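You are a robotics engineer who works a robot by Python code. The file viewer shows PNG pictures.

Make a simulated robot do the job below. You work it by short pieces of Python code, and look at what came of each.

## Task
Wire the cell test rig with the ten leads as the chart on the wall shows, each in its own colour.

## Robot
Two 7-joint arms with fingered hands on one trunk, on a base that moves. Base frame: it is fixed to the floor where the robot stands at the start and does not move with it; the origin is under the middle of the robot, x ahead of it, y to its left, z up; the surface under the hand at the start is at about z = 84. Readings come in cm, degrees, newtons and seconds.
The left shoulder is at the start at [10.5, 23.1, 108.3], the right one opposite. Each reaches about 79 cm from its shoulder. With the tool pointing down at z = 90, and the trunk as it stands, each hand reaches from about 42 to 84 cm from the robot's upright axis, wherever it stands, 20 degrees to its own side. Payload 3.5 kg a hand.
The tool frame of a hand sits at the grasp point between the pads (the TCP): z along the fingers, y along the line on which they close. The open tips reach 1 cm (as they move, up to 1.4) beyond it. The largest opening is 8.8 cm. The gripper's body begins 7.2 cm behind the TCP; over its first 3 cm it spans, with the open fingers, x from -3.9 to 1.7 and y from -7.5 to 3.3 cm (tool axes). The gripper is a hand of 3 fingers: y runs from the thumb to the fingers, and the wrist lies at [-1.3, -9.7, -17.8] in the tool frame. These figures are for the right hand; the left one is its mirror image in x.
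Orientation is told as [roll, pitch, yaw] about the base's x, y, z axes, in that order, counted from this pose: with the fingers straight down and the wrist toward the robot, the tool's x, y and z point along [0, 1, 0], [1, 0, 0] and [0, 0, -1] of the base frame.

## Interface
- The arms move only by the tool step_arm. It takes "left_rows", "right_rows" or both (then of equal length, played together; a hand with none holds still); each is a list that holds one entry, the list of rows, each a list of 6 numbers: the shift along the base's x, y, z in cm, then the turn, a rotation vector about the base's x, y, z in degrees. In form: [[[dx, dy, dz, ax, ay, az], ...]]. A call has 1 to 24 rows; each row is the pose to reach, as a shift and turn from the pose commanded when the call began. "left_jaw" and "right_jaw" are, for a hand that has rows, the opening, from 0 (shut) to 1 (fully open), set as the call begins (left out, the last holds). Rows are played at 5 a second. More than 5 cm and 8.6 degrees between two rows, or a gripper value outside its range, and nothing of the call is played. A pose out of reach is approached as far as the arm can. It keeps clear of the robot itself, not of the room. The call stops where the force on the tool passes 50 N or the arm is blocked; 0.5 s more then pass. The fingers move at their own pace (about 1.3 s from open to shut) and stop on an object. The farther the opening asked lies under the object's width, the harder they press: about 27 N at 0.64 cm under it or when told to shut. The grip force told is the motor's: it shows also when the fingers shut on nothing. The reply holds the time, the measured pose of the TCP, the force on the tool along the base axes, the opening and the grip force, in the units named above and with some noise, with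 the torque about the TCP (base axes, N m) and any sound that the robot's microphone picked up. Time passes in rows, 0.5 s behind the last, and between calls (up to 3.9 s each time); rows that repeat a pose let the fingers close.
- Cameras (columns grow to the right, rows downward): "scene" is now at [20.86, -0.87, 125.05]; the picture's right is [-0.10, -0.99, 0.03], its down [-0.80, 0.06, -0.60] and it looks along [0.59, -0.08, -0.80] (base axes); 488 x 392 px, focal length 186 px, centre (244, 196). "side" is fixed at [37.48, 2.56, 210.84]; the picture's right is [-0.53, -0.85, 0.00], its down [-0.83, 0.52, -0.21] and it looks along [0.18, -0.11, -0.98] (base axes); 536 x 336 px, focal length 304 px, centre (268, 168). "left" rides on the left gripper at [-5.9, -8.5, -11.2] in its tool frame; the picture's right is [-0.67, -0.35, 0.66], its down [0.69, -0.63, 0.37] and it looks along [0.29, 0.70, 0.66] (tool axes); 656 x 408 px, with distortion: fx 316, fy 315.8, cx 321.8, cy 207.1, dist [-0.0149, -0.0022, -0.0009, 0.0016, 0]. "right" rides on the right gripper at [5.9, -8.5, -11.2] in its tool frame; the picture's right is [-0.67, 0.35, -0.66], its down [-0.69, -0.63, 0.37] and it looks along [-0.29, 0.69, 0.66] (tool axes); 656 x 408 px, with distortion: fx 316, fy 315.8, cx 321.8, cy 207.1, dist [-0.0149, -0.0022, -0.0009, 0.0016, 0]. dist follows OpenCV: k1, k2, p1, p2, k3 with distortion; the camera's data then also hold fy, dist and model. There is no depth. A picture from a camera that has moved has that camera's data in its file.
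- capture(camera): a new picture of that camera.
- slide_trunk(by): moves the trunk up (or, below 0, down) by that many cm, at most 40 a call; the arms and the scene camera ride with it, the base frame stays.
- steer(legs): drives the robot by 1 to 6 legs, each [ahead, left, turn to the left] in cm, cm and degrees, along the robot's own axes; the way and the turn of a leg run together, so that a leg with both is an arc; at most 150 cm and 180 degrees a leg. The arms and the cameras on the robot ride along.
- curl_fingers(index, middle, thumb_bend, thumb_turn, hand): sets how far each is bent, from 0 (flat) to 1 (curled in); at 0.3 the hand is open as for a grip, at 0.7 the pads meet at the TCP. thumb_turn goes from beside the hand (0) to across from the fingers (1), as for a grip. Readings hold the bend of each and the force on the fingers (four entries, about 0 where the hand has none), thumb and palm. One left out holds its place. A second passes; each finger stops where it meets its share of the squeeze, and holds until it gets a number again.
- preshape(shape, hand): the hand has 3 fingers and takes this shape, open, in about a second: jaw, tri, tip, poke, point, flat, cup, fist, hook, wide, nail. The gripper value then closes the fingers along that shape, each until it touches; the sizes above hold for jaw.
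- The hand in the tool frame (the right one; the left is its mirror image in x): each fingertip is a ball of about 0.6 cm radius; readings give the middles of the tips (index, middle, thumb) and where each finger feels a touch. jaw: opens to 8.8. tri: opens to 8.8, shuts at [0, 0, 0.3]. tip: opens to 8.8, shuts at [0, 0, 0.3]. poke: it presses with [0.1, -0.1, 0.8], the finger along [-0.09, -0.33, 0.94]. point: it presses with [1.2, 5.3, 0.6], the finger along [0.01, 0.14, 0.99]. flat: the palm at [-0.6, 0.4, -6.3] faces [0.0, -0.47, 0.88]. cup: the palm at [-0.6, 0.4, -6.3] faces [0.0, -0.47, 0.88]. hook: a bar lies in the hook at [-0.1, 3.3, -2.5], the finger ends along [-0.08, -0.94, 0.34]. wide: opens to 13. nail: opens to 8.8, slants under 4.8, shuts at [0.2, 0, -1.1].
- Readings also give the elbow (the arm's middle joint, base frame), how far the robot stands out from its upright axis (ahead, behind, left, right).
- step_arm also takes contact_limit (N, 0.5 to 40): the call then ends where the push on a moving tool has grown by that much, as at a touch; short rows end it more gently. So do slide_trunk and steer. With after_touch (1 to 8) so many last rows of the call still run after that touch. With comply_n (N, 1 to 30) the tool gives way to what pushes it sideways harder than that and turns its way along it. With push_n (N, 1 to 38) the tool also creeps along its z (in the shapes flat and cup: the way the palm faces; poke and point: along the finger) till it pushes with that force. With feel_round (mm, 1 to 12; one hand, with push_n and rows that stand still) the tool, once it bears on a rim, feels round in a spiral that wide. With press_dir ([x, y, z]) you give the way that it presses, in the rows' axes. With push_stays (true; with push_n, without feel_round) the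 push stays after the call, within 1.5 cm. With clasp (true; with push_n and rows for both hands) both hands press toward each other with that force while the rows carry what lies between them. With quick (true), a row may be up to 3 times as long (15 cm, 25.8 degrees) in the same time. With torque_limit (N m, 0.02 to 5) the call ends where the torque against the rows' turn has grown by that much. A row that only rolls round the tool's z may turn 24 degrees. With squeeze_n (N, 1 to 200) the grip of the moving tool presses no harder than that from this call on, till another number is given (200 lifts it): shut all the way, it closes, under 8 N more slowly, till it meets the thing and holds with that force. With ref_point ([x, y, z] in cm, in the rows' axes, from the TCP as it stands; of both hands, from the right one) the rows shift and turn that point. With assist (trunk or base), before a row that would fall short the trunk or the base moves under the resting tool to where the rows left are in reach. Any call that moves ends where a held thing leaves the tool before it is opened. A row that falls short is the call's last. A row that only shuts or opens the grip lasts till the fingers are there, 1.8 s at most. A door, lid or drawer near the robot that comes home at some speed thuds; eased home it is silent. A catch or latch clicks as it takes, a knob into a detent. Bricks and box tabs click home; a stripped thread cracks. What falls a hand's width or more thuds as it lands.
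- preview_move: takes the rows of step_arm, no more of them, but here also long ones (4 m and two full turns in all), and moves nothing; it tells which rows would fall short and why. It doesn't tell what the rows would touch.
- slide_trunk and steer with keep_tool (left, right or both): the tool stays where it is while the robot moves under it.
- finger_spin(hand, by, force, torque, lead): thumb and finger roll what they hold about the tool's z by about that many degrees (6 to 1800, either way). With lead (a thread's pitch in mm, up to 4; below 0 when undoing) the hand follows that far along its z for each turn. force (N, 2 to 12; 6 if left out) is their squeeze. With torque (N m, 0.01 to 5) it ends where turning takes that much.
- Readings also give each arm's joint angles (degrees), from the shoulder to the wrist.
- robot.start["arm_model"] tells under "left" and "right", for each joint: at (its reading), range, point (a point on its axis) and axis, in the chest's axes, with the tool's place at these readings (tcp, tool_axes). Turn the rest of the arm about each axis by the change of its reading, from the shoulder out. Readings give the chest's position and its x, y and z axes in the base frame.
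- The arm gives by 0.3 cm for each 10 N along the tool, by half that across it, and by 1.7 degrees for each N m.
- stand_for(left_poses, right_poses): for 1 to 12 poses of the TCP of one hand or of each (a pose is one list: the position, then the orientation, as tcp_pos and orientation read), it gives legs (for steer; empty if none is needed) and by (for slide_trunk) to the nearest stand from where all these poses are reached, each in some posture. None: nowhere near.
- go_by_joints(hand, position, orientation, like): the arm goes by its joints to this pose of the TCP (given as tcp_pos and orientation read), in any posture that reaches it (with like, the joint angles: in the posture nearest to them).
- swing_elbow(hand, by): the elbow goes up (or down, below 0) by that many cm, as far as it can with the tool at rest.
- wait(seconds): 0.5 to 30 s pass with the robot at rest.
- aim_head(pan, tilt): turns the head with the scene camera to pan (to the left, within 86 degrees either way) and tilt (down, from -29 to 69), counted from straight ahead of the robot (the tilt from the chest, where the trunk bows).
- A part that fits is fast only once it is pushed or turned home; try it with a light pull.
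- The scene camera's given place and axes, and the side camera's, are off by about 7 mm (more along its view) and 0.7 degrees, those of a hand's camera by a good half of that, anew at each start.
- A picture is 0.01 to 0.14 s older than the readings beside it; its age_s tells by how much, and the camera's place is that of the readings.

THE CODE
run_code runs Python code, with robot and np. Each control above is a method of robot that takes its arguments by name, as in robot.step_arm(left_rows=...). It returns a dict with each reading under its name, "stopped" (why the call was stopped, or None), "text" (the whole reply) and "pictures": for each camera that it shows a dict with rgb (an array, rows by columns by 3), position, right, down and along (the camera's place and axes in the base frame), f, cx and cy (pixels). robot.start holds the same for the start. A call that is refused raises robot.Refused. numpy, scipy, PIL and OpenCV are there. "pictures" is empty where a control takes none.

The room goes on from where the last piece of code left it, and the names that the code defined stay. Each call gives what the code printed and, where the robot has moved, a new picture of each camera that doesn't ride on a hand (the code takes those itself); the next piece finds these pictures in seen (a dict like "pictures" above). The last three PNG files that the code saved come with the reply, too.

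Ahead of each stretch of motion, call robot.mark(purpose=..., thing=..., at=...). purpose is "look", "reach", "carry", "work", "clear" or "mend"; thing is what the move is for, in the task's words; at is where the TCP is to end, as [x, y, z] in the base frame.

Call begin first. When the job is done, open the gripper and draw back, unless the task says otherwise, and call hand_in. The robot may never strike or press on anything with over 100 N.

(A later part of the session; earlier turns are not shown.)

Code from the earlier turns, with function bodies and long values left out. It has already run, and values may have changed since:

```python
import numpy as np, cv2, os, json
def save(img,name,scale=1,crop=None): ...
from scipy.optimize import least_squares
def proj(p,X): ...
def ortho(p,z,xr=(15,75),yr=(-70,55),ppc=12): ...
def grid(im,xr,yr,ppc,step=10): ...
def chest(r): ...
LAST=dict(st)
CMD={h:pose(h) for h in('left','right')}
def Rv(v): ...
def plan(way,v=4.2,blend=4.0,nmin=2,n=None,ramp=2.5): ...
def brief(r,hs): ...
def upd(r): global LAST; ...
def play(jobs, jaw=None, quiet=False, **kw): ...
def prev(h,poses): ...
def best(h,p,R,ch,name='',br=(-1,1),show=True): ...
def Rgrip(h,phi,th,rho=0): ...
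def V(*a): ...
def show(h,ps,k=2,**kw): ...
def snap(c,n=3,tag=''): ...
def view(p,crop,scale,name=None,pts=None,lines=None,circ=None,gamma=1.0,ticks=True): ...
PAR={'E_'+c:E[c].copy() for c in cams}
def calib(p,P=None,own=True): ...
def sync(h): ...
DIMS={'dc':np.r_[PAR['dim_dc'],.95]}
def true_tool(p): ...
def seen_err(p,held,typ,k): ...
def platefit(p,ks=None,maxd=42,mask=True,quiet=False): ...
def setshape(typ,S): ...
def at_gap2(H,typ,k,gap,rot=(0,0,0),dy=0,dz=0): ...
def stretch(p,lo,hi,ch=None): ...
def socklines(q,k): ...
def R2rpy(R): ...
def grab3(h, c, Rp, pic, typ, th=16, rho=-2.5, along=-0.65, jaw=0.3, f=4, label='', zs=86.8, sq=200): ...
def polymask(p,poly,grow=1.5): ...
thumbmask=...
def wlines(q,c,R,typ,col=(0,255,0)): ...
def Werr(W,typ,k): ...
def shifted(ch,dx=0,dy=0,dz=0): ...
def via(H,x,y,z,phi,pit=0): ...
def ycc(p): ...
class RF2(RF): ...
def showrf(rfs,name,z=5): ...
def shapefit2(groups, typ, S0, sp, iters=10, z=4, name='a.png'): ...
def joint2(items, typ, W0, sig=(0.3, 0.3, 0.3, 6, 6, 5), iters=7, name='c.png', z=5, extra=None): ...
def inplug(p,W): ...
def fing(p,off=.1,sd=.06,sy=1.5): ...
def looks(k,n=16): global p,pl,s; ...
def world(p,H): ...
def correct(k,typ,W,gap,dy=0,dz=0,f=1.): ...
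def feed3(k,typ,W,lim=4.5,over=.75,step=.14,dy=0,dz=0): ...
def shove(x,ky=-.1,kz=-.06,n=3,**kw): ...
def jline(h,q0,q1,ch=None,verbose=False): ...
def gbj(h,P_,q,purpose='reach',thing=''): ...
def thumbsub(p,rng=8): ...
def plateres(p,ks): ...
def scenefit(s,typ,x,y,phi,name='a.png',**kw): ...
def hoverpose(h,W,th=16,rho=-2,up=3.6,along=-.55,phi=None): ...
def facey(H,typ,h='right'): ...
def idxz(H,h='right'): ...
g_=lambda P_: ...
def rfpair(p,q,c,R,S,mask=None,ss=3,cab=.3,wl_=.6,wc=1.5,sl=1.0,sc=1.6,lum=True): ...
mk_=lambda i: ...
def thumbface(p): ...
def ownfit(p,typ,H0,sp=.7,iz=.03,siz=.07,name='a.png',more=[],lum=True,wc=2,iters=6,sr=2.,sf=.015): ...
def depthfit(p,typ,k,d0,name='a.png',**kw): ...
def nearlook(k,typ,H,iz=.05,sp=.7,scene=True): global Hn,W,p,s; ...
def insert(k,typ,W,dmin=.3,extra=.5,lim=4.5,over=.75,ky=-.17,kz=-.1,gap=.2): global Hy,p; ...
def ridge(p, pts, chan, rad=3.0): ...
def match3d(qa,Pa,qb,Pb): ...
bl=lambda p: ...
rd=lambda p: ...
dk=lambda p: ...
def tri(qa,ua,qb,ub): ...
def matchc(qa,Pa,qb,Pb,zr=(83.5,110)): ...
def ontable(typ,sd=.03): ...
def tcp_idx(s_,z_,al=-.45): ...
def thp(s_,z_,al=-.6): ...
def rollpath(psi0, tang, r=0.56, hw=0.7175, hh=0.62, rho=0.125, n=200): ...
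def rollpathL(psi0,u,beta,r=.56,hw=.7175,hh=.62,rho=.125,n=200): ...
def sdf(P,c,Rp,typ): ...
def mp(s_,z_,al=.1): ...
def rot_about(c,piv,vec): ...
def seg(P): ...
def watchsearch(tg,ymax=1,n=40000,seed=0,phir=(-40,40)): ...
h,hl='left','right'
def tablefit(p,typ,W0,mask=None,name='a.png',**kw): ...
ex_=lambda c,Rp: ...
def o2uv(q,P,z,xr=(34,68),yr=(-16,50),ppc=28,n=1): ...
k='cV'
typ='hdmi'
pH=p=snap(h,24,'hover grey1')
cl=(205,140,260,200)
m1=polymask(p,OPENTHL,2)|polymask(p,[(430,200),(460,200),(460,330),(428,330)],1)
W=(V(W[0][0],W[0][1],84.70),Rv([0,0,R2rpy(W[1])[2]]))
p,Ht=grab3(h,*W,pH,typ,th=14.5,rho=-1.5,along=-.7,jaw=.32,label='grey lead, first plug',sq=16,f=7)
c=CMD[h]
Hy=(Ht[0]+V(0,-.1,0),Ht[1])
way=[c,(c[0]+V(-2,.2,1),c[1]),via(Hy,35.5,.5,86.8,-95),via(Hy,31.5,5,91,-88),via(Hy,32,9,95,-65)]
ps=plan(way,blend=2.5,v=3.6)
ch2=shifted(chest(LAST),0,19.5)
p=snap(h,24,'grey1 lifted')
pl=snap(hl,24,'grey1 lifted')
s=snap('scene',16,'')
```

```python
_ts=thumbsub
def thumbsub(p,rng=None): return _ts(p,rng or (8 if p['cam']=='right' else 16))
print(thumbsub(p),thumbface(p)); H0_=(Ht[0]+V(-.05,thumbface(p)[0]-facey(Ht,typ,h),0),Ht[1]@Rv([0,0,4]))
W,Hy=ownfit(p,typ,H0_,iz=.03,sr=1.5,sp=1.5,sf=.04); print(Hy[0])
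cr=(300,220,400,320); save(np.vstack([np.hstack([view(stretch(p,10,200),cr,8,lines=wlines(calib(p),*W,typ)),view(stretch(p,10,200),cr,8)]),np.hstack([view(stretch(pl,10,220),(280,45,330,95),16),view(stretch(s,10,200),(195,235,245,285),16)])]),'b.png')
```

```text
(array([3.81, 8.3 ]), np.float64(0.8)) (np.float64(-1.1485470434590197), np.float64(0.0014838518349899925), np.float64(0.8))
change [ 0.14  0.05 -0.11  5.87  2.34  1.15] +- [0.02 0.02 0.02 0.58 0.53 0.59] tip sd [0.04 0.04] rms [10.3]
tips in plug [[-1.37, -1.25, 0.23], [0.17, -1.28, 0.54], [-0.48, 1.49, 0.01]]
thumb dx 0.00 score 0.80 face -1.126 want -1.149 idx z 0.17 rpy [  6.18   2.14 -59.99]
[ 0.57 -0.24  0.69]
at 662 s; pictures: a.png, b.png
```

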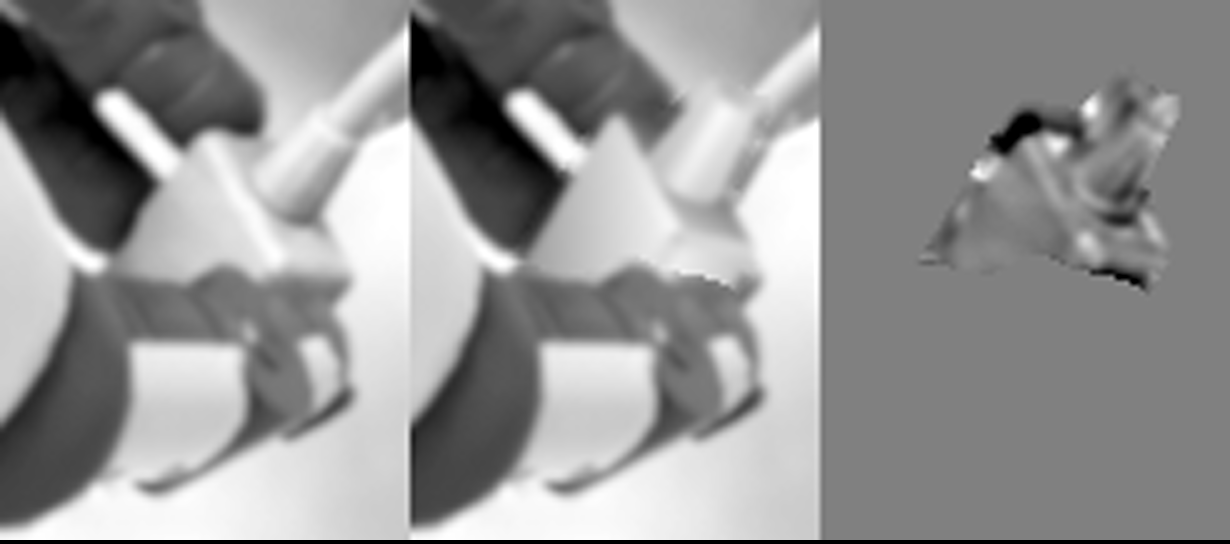

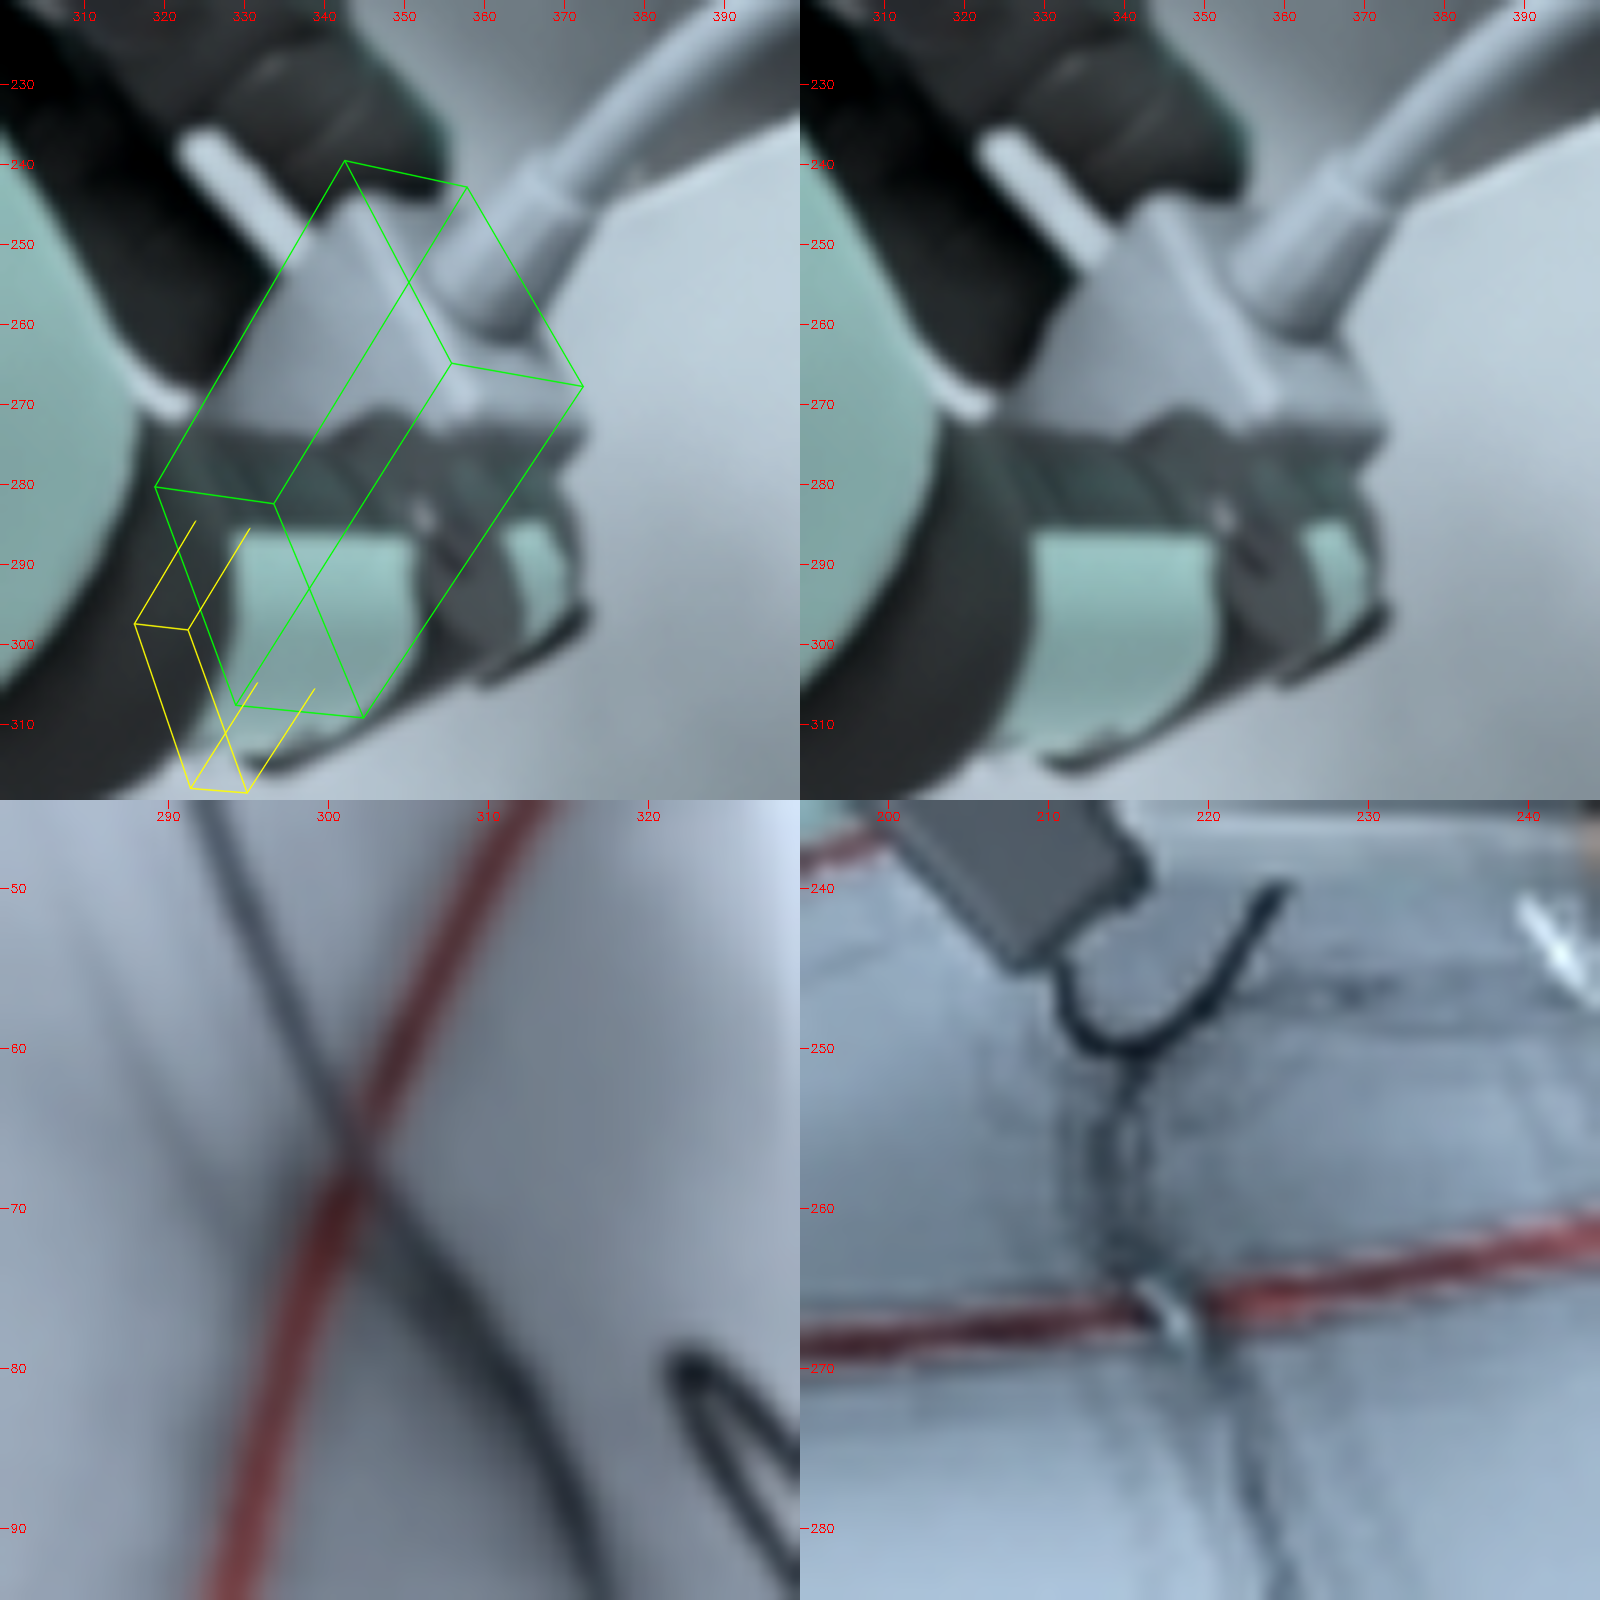

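```python
q=calib(p); t,Rt=true_tool(p); d=DIMS[typ][:3]/2-.035
CP=np.array([[-d[0],-d[1],d[2]],[-d[0],d[1],d[2]],[-d[0],d[1],-d[2]]]); UV=np.array([[344.3,243.2],[358.8,271.7],[373.6,273.6]])
def f(x):
    H=(H0_[0]+x[:3],H0_[1]@Rv(x[3:])); Wc=(t+Rt@H[0],Rt@H[1]); return np.r_[((proj(q,Wc[0]+CP@Wc[1].T)-UV)/.7).ravel(),x[3]/2,x[4]/1.5,(x[5]-1)/2,(idxz(H,h)-.03)/.1,fing(p,off=.03)(*Wc)[0]]
x=least_squares(f,np.zeros(6)).x; H1=(H0_[0]+x[:3],H0_[1]@Rv(x[3:])); print(x,H1[0],facey(H1,typ,h),idxz(H1,h),f(x).round(1))
TMH=[(300,272),(318,272.5),(340,274),(343,272),(348,270.5),(352,273),(357,277),(363,278),(368,279),(372,287),(374,298),(360,307),(333,317),(300,330)]
f1=fing(p,off=.03); ex_=lambda c,Rp:np.r_[f1(c,Rp),(idxz((Rt.T@(c-t),Rt.T@Rp),h)-.04)/.07]
W=joint2([(p,polymask(p,TMH,2),dict(sl=1.0))],typ,(t+Rt@H1[0],Rt@H1[1]),sig=(.3,.3,.3,2,1.5,4),name='a.png',iters=7,extra=ex_,z=7); Hy=inplug(p,W); print(Hy[0],facey(Hy,typ,h),idxz(Hy,h),R2rpy(W[1]))
```

```text
[ 0.22 -0.19  0.16  0.87 -0.43 -2.02] [ 0.69 -0.37  0.7 ] -1.3037371215939715 0.13004885830962637 [-1.1  0.2  0.1 -0.4  0.6 -0.   0.4 -0.3 -1.5  1.   0.5]
change [-0.08  0.09  0.12 -1.15 -0.68 -0.41] +- [0.01 0.02 0.02 0.35 0.36 0.28] tip sd [0.03 0.03] rms [5.0]
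tips in plug [[-1.32, -1.56, 0.04], [0.25, -1.52, 0.26], [-0.6, 1.24, 0.07]]
[ 0.64 -0.44  0.56] -1.3970184258458025 -0.0021859535429347545 [  0.03  -1.21 -63.72]
at 662 s; pictures: a.png
```

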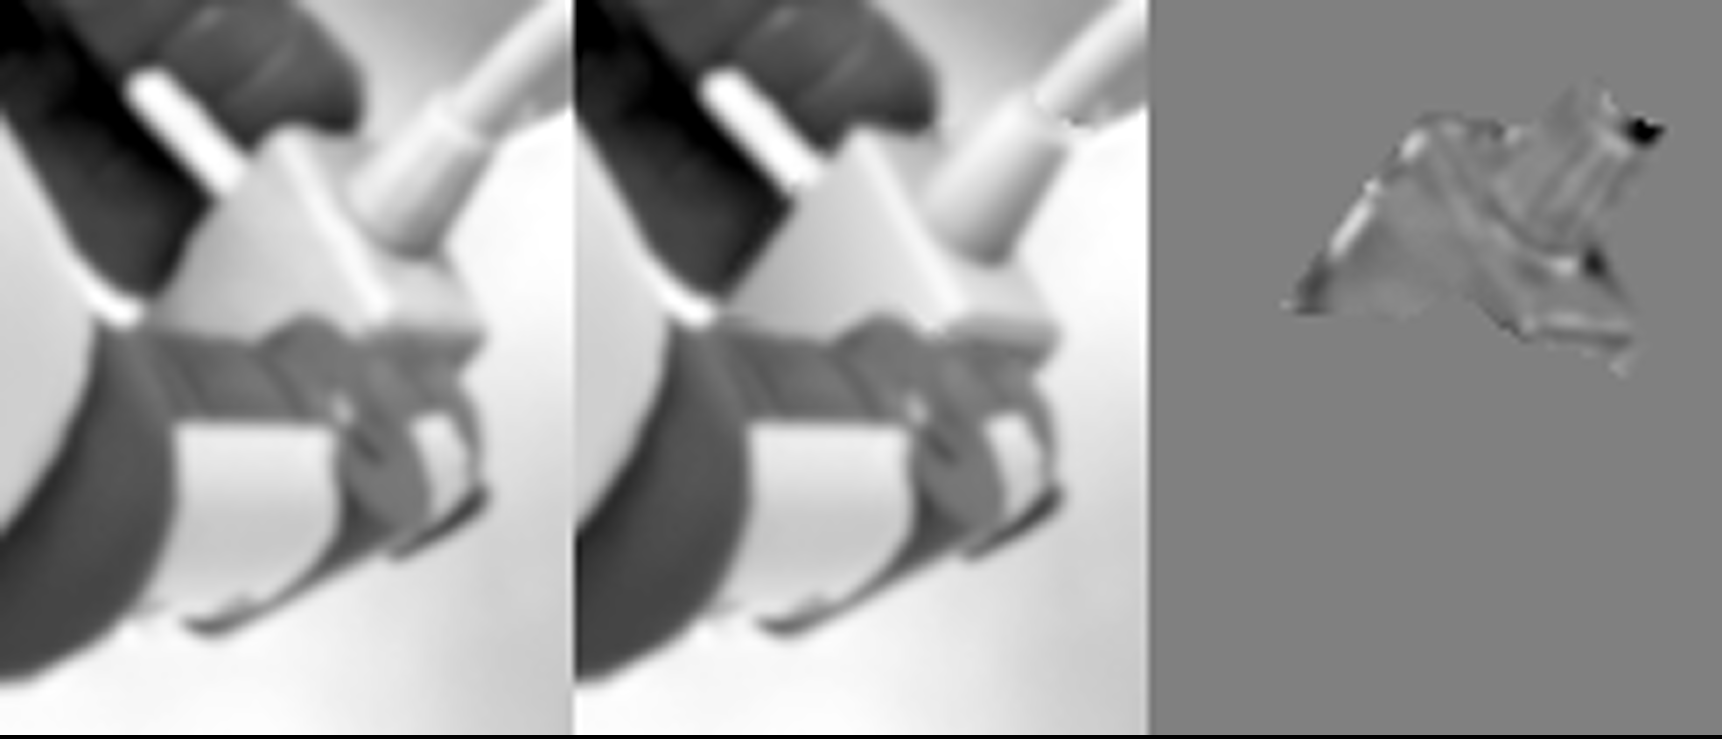

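```python
Hy=(Hy[0]+V(.05,.1,.1),Hy[1])
r=upd(robot.steer(legs=[[0,19.5,0]])); brief(r,[h,hl]); print(r['robot x, y, heading'],r['chest position']); sync(h); sync(hl)
c=CMD[h]; e=at_gap2(Hy,typ,k,.6)
way=[c,via(Hy,39,33,96,-30),via(Hy,51,37,94,0),via(Hy,59.5,36.9,88.8,0),e]
ps=plan(way,blend=3,v=4.0); show(h,ps); r=prev(h,ps)
```

```text
left tcp [31.43, 28.91, 95.09] [14.6, -1.6, -155.0] F [0.4, -0.4, -0.1] M [0.03, 0.03, 0.0] w 1.21 g 15.7 ff [9.5, 6.6, 0.1, 0.1, 16.0, 0.0]
   q [76.3, 20.4, -37.2, 115.4, -116.9, 117.0, 86.0] elbow [38.07, 59.39, 95.32] tips [[-0.61, 1.15, 0.27], [0.96, 1.08, 0.42], [0.05, -1.67, 0.31]]
right tcp [43.97, 0.34, 102.12] [-12.1, -2.2, 85.0] F [-0.4, 0.9, -0.3] M [0.02, -0.01, -0.03] w 3.11 g 0.1 ff [0.0, 0.1, 0.0, 0.0, 0.0, 0.1]
   q [114.6, 112.3, -90.7, 111.4, -62.7, 79.5, 85.8] elbow [12.77, -17.56, 117.15] tips [[0.47, 2.11, 0.26], [-0.91, 2.09, 0.38], [0.03, -2.12, 0.2]]
   stopped: None | clock: 663.5
[-0.05, 34.08, -0.2] [4.58, 34.0, 106.9]
[31.7 29.1 95.1] [  84.   31.  -47.  116. -100.   98.   92.] 0.0 el [ 39.  63. 101.] wr [ 39.  37. 112.]
[34.  30.5 95.6] [ 91.  42. -55. 118. -90.  82. 102.] 0.0 el [ 39.  67. 106.] wr [ 40.  39. 113.]
[36.8 32.3 96.2] [ 94.  51. -60. 120. -88.  72. 114.] 0.0 el [ 38.  70. 109.] wr [ 41.  42. 113.]
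[41.1 34.  96. ] [ 97.  57. -64. 118. -89.  64. 125.] 0.0 el [ 36.  72. 111.] wr [ 43.  45. 113.]
[46.8 35.7 95.1] [ 97.  59. -68. 113. -93.  60. 134.] 0.0 el [ 36.  73. 111.] wr [ 46.  46. 112.]
[53.  36.7 92.8] [ 96.  56. -70. 102. -96.  58. 134.] 0.0 el [ 37.  72. 110.] wr [ 50.  47. 110.]
[59.5 36.6 89.2] [ 95.  48. -74.  84. -88.  57. 119.] 0.0 el [ 38.  69. 108.] wr [ 57.  47. 106.]
[62.4 36.6 88.5] [ 96.  44. -75.  74. -83.  58. 111.] 0.0 el [ 39.  67. 108.] wr [ 60.  47. 106.]
15 rows; max step 3.72 7.22 7.22
every row is in reach
left fingertips at the last pose, as now bent (base frame): [[61.9, 35.8, 88.1], [63.4, 35.8, 88.4], [62.6, 38.5, 88.2]]
at 664 s; pictures: scene, side
```

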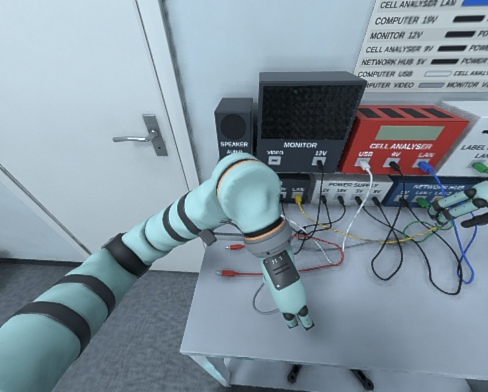

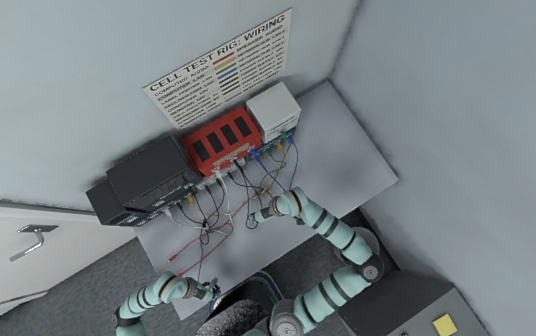

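```python
robot.mark(purpose='carry',thing='grey lead to COMPUTER VIDEO',at=[round(v,1) for v in e[0]])
r=play({h:ps}); p=snap(h,30,'near cV'); platefit(p); s=snap('scene',40,'near cV'); platefit(s,maxd=90,mask=False); print('rigid',seen_err(p,Hy,typ,k),thumbsub(p))
W=world(p,Hy); qs=calib(s); u=proj(qs,W[0])[0].round().astype(int); cs=(u[0]-14,u[1]-13,u[0]+14,u[1]+15); cr=(300,220,400,320)
save(np.vstack([np.hstack([view(stretch(p,10,200),cr,8,lines=wlines(calib(p),*W,typ)+socklines(calib(p),k)),view(stretch(p,10,200),cr,8)]),np.pad(np.hstack([view(stretch(s,10,150),cs,28,lines=wlines(qs,*W,typ)+socklines(qs,k)),view(stretch(s,10,150),cs,28)]),((0,0),(0,32),(0,0)))]),'b.png')
```

```text
left tcp [62.51, 36.99, 88.53] [14.0, -1.6, -91.5] F [0.8, -0.3, 0.2] M [0.0, -0.01, 0.02] w 1.22 g 16.1 ff [10.4, 5.6, 0.0, 0.1, 16.0, 0.0]
   q [73.9, 25.8, -26.6, 74.5, -138.2, 97.0, 98.4] elbow [37.8, 62.52, 95.44] tips [[-0.5, 1.13, 0.3], [0.95, 1.1, 0.34], [0.05, -1.67, 0.31]]
   stopped: None | clock: 667.0 | left joints allow a turn about the tool's z of: [60.0, -50.0]
true-reading [-0.03 -0.08  0.02] rot [ 0.04 -0.05 -0.02] {'monV': (12, 0.14), 'mon12': (18, 0.49), 'anU': (14, 0.56), 'cA': (9, 0.05), 'cL': (11, 0.32), 'p12': (17, 0.2), 'p19': (11, 0.2)}
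Traceback (most recent call last):
  File "code42", line 80, in platefit
    if not quiet: print('true-reading',true_tool(p)[0]-pose(p['cam'],p['state'])[0],'rot',d[3:],{str(k):(int((K[ok]==k).sum()),round(float(np.median(np.abs(r[K[ok]==k]))),2)) for k in dict.fromkeys(K[ok])})
                                       ~~~~~~~~~^^^
  File "code30", line 8, in true_tool
    q=calib(p); c=toolcam(p); R=camR(q)@camR(c).T; return q['position']-R@c['position'],R
                  ~~~~~~~^^^
  File "code26", line 8, in toolcam
    q=calib(p,own=False); t,R=pose(p['cam'],p['state']); o=dict(q); o['position']=R.T@(q['position']-t); o['right'],o['down'],o['along']=(R.T@camR(q)).T; return o
                              ~~~~^^^^^^^^^^^^^^^^^^^^^
  File "code8", line 4, in pose
    r=r or LAST; return np.array(r[h+'_tcp_pos'],float),o2R(r[h+'_orientation'])
                                 ~^^^^^^^^^^^^^^
KeyError: 'scene_tcp_pos'
at 667 s; pictures: scene, side
```

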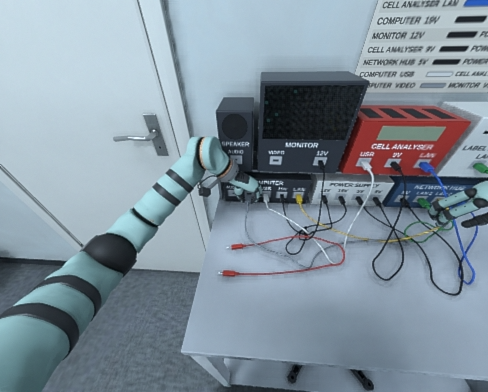

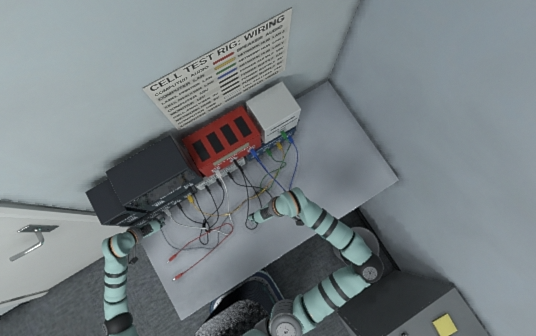

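```python
print('rigid',seen_err(p,Hy,typ,k),thumbsub(p),PAR['d_%d'%s['id']])
W=world(p,Hy); qs=calib(s); u=proj(qs,W[0])[0].round().astype(int); cs=(u[0]-14,u[1]-13,u[0]+14,u[1]+15); cr=(300,220,400,320)
def both(W,name='b.png'):
    qs=calib(s); u=proj(qs,W[0])[0].round().astype(int); cs=(u[0]-14,u[1]-13,u[0]+14,u[1]+15); cr=(300,220,400,320) if h=='left' else (260,230,360,330)
    save(np.vstack([np.hstack([view(stretch(p,10,200),cr,8,lines=wlines(calib(p),*W,typ)+socklines(calib(p),k)),view(stretch(p,10,200),cr,8)]),np.pad(np.hstack([view(stretch(s,10,150),cs,28,lines=wlines(qs,*W,typ)+socklines(qs,k)),view(stretch(s,10,150),cs,28)]),((0,0),(0,32),(0,0)))]),name)
both(W); xr,yr=(34,68),(-16,50); save(grid(ortho(calib(s),84.5,xr,yr,28),xr,yr,28,5),'a.png')
```

```text
rigid (array([-0.48,  0.3 ,  0.04]), array([-0.02, -0.41, -0.15])) (array([4.52, 8.39]), np.float64(0.8)) [-0.06 -0.   -0.01 -0.05  0.09 -0.04]
at 667 s; pictures: b.png, a.png
```

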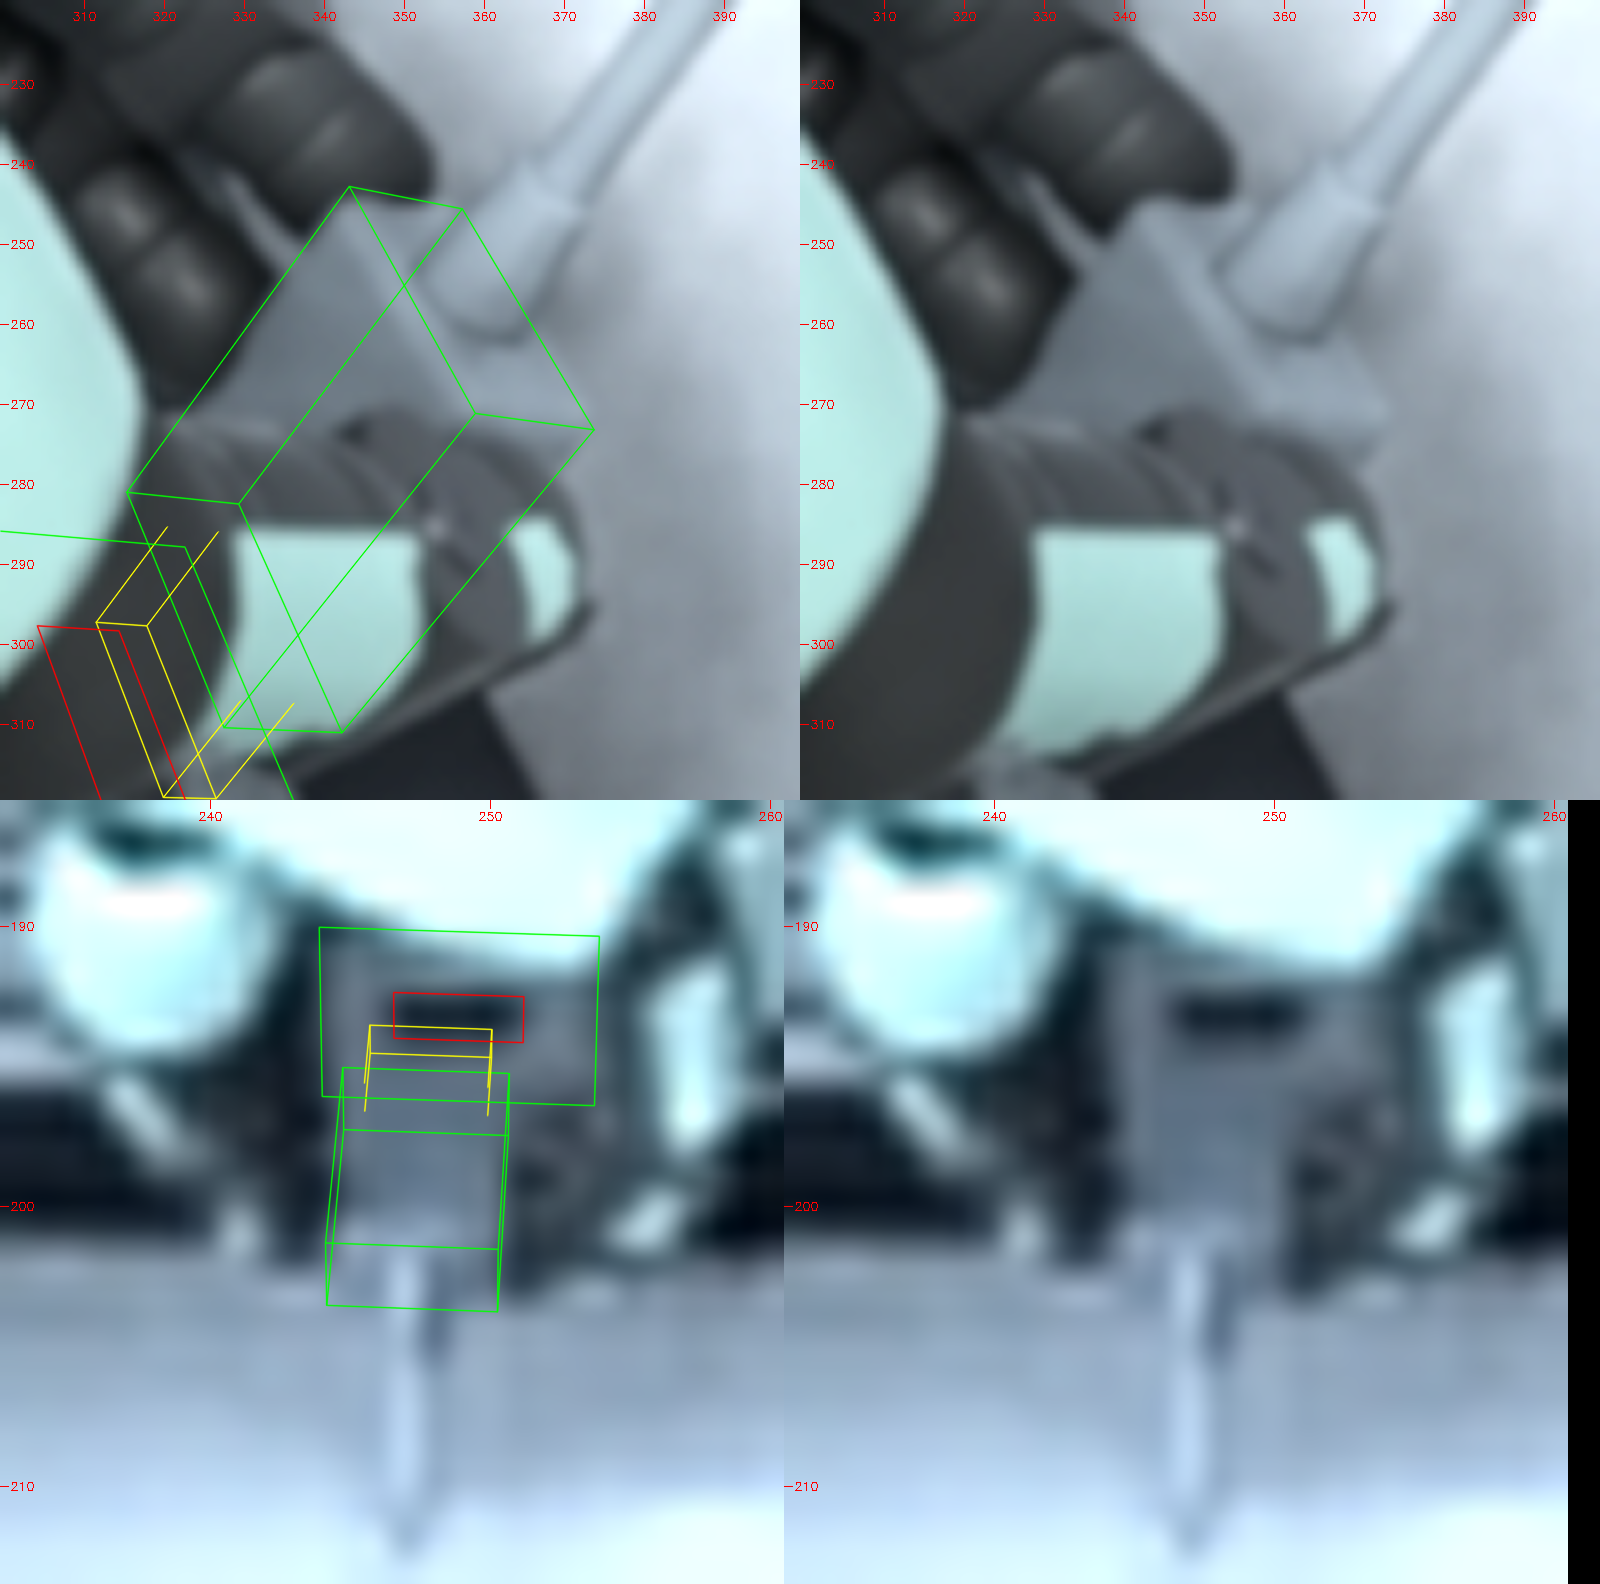

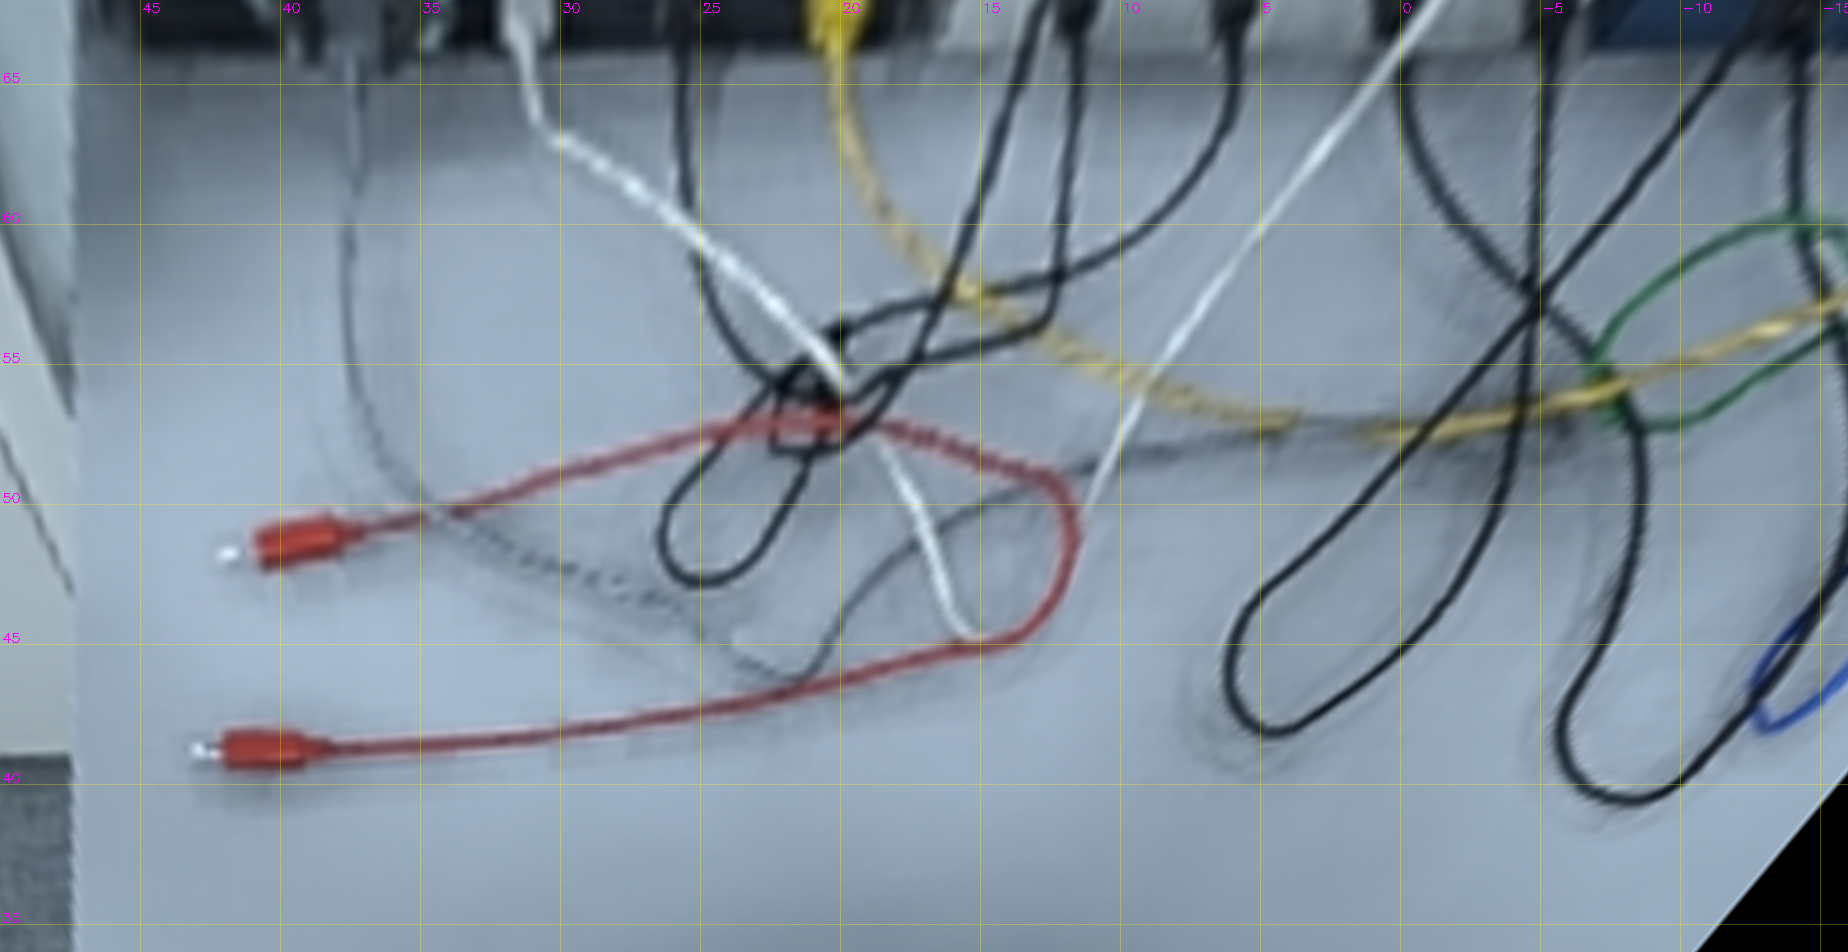

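```python
import inspect
print(seen_err(p,Hy,typ,k), Werr(W,typ,k))
W=world(p,Hy); both(W)
```

```text
(array([-0.48,  0.3 ,  0.04]), array([-0.02, -0.41, -0.15])) (array([-0.48,  0.3 ,  0.04]), array([-0.02, -0.41, -0.15]))
at 667 s; pictures: b.png
```

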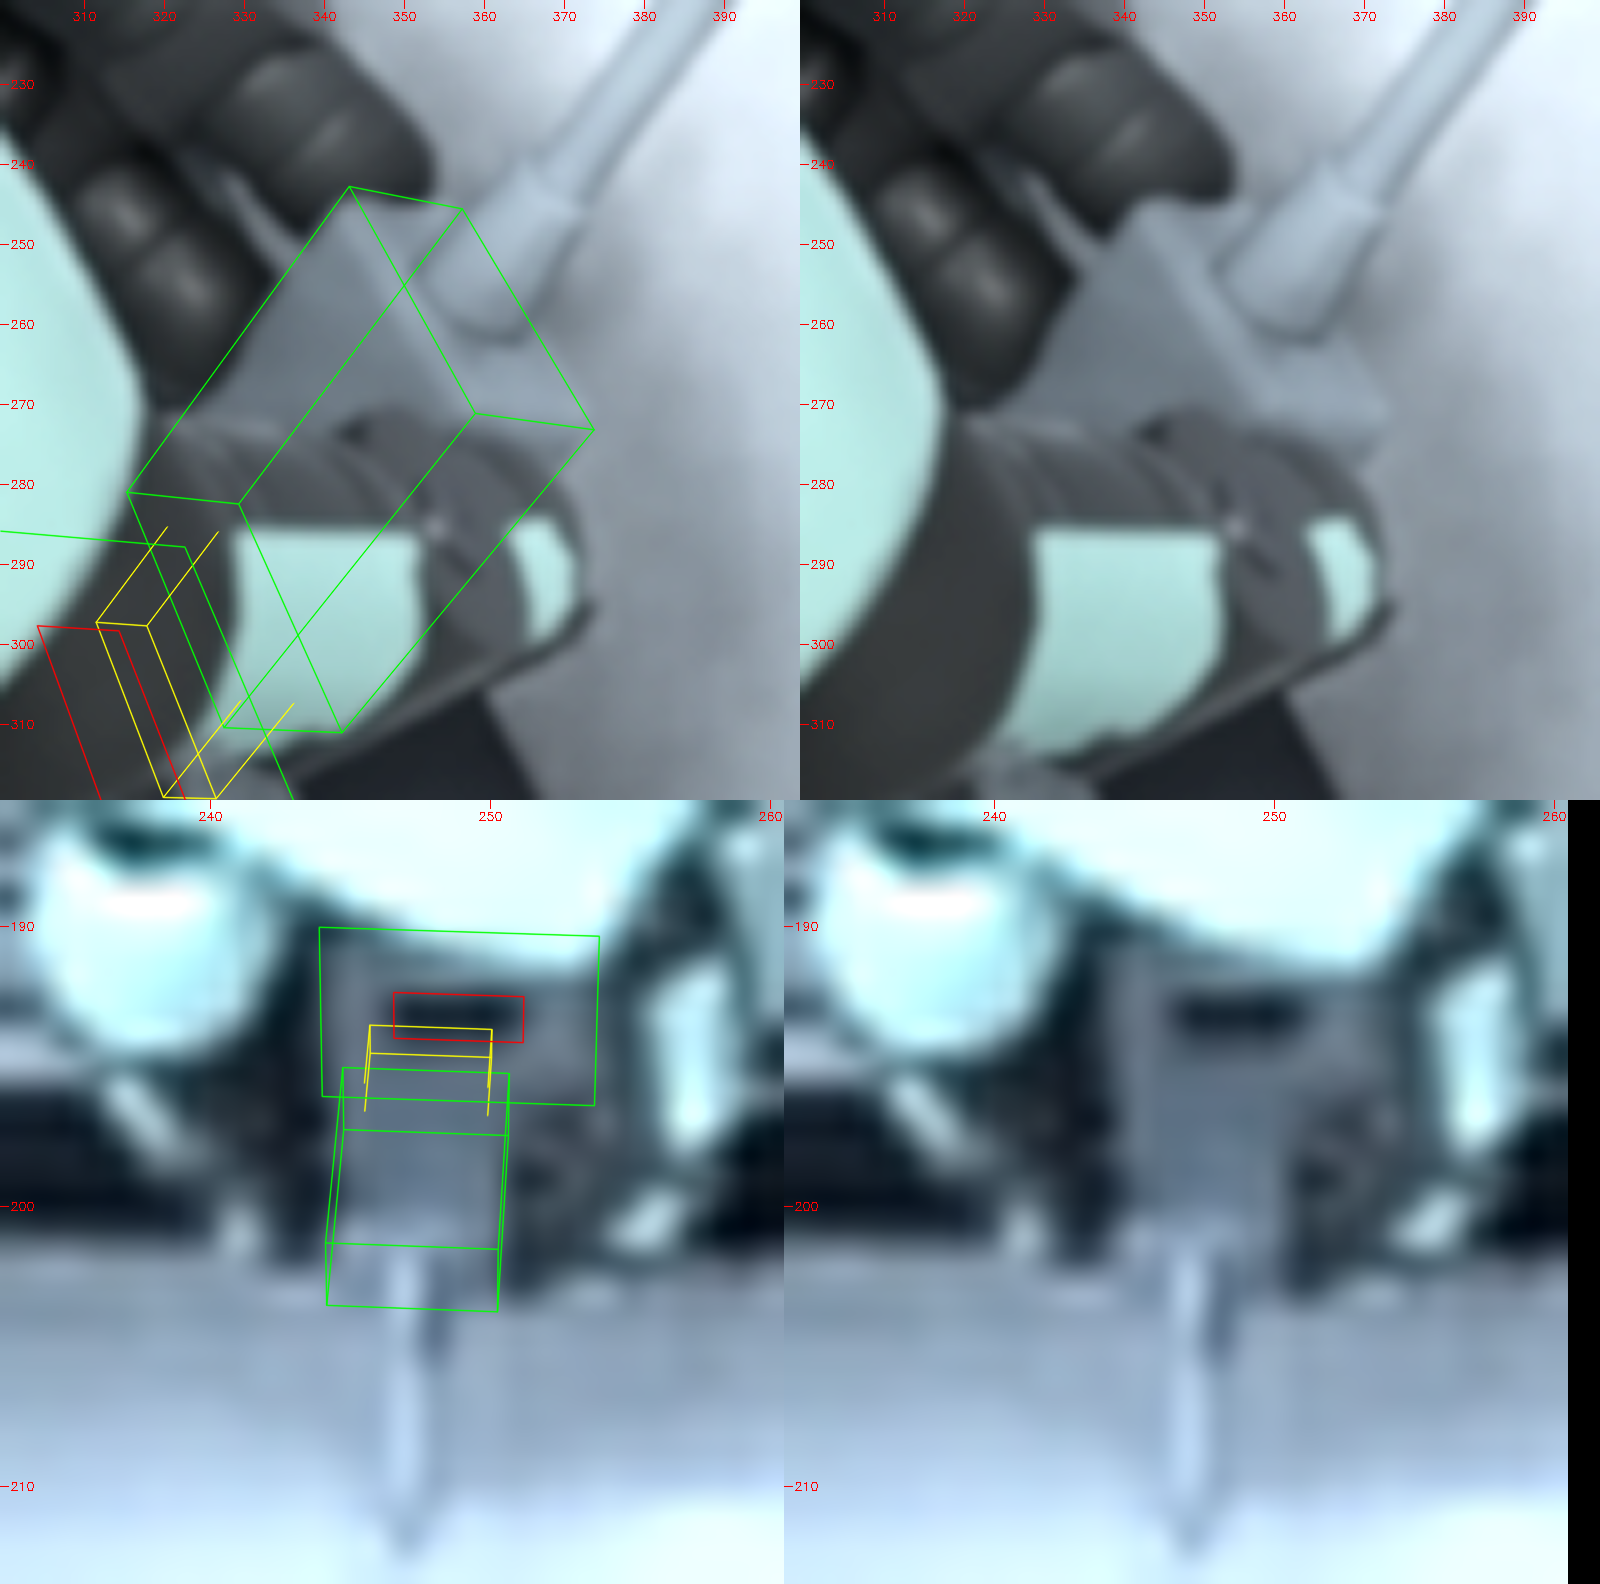

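```python
print(TMH)
pl=snap('right',12,'watch cV'); save(view(stretch(pl,10,220),(0,0,656,408),2,lines=wlines(calib(pl),*W,typ)),'a.png')
```

```text
[(300, 272), (318, 272.5), (340, 274), (343, 272), (348, 270.5), (352, 273), (357, 277), (363, 278), (368, 279), (372, 287), (374, 298), (360, 307), (333, 317), (300, 330)]
at 667 s; pictures: a.png
```

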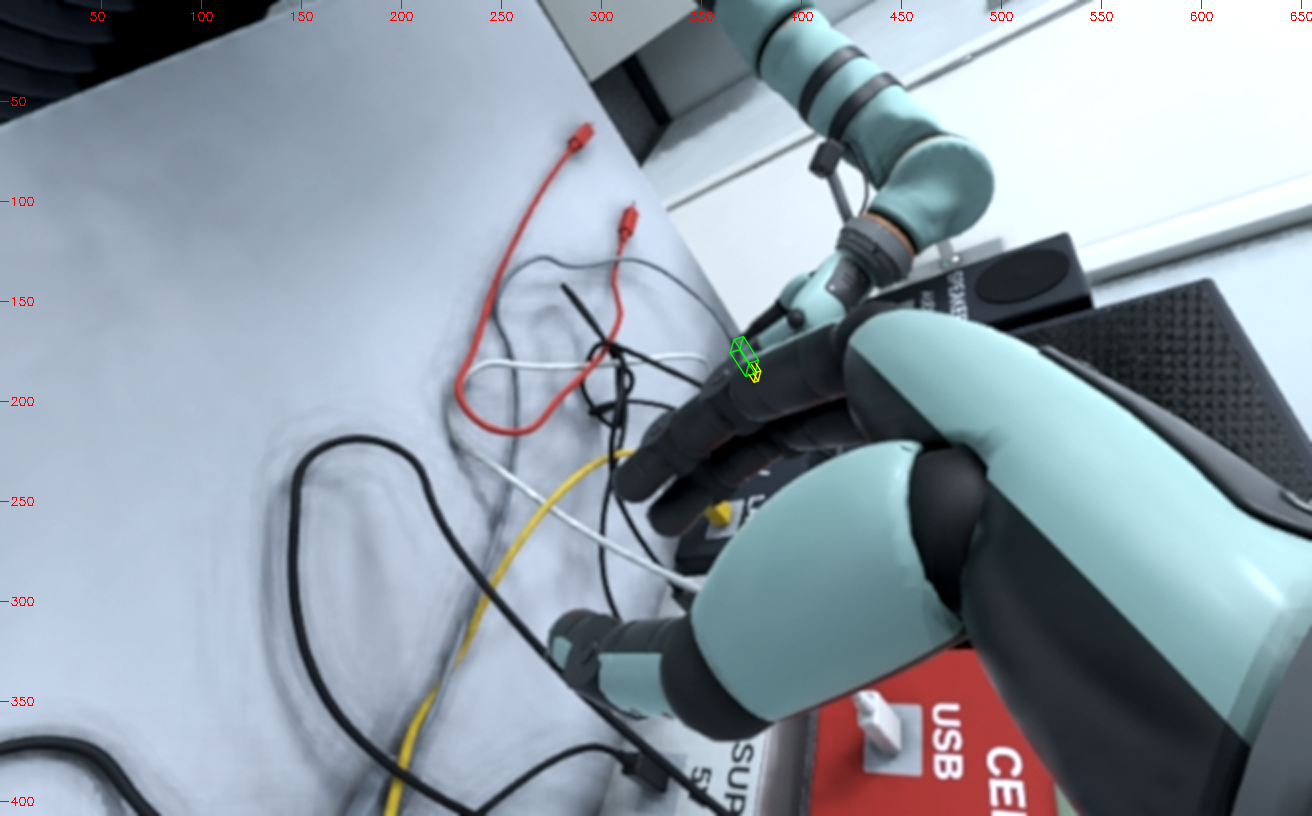

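```python
TM2=[(296,262),(316,262),(318,271),(340,273),(343,271.5),(348,270.5),(353,271.5),(358,274),(365,277),(368,279),(372,287),(375,298),(360,307),(333,317),(296,330)]
mk=polymask(p,TM2,2)
t_,R_=true_tool(p)
def ex1(c,Rp):
    H=(R_.T@(c-t_),R_.T@Rp)
    return np.r_[fing(p,off=.03,sd=.1)(c,Rp),(idxz(H,'left')-.08)/.15]
W1=joint2([(p,mk,dict(sl=1.0)),(s,None,dict(sl=.9,ss=4))],typ,W,sig=(.3,.3,.3,3,3,4),extra=ex1,name='a.png',iters=7)
print(Werr(W1,typ,k), inplug(p,W1)[0], idxz(inplug(p,W1),'left'))
both(W1)
```

```text
change [ 0.03  0.01 -0.05 -4.7   1.76  0.69] +- [0.02 0.02 0.02 0.63 0.5  0.44] tip sd [0.03 0.03] rms [3.3, 13.3]
tips in plug [[-1.32, -1.45, 0.01], [0.09, -1.48, 0.35], [-0.69, 1.32, 0.29]]
tips in plug [[-1.32, -1.45, 0.01], [0.09, -1.48, 0.35], [-0.69, 1.32, 0.29]]
(array([-0.45,  0.34, -0.09]), array([-4.71,  1.35,  0.52])) [ 0.7  -0.36  0.72] -0.008129947312003317
at 667 s; pictures: a.png, b.png
```

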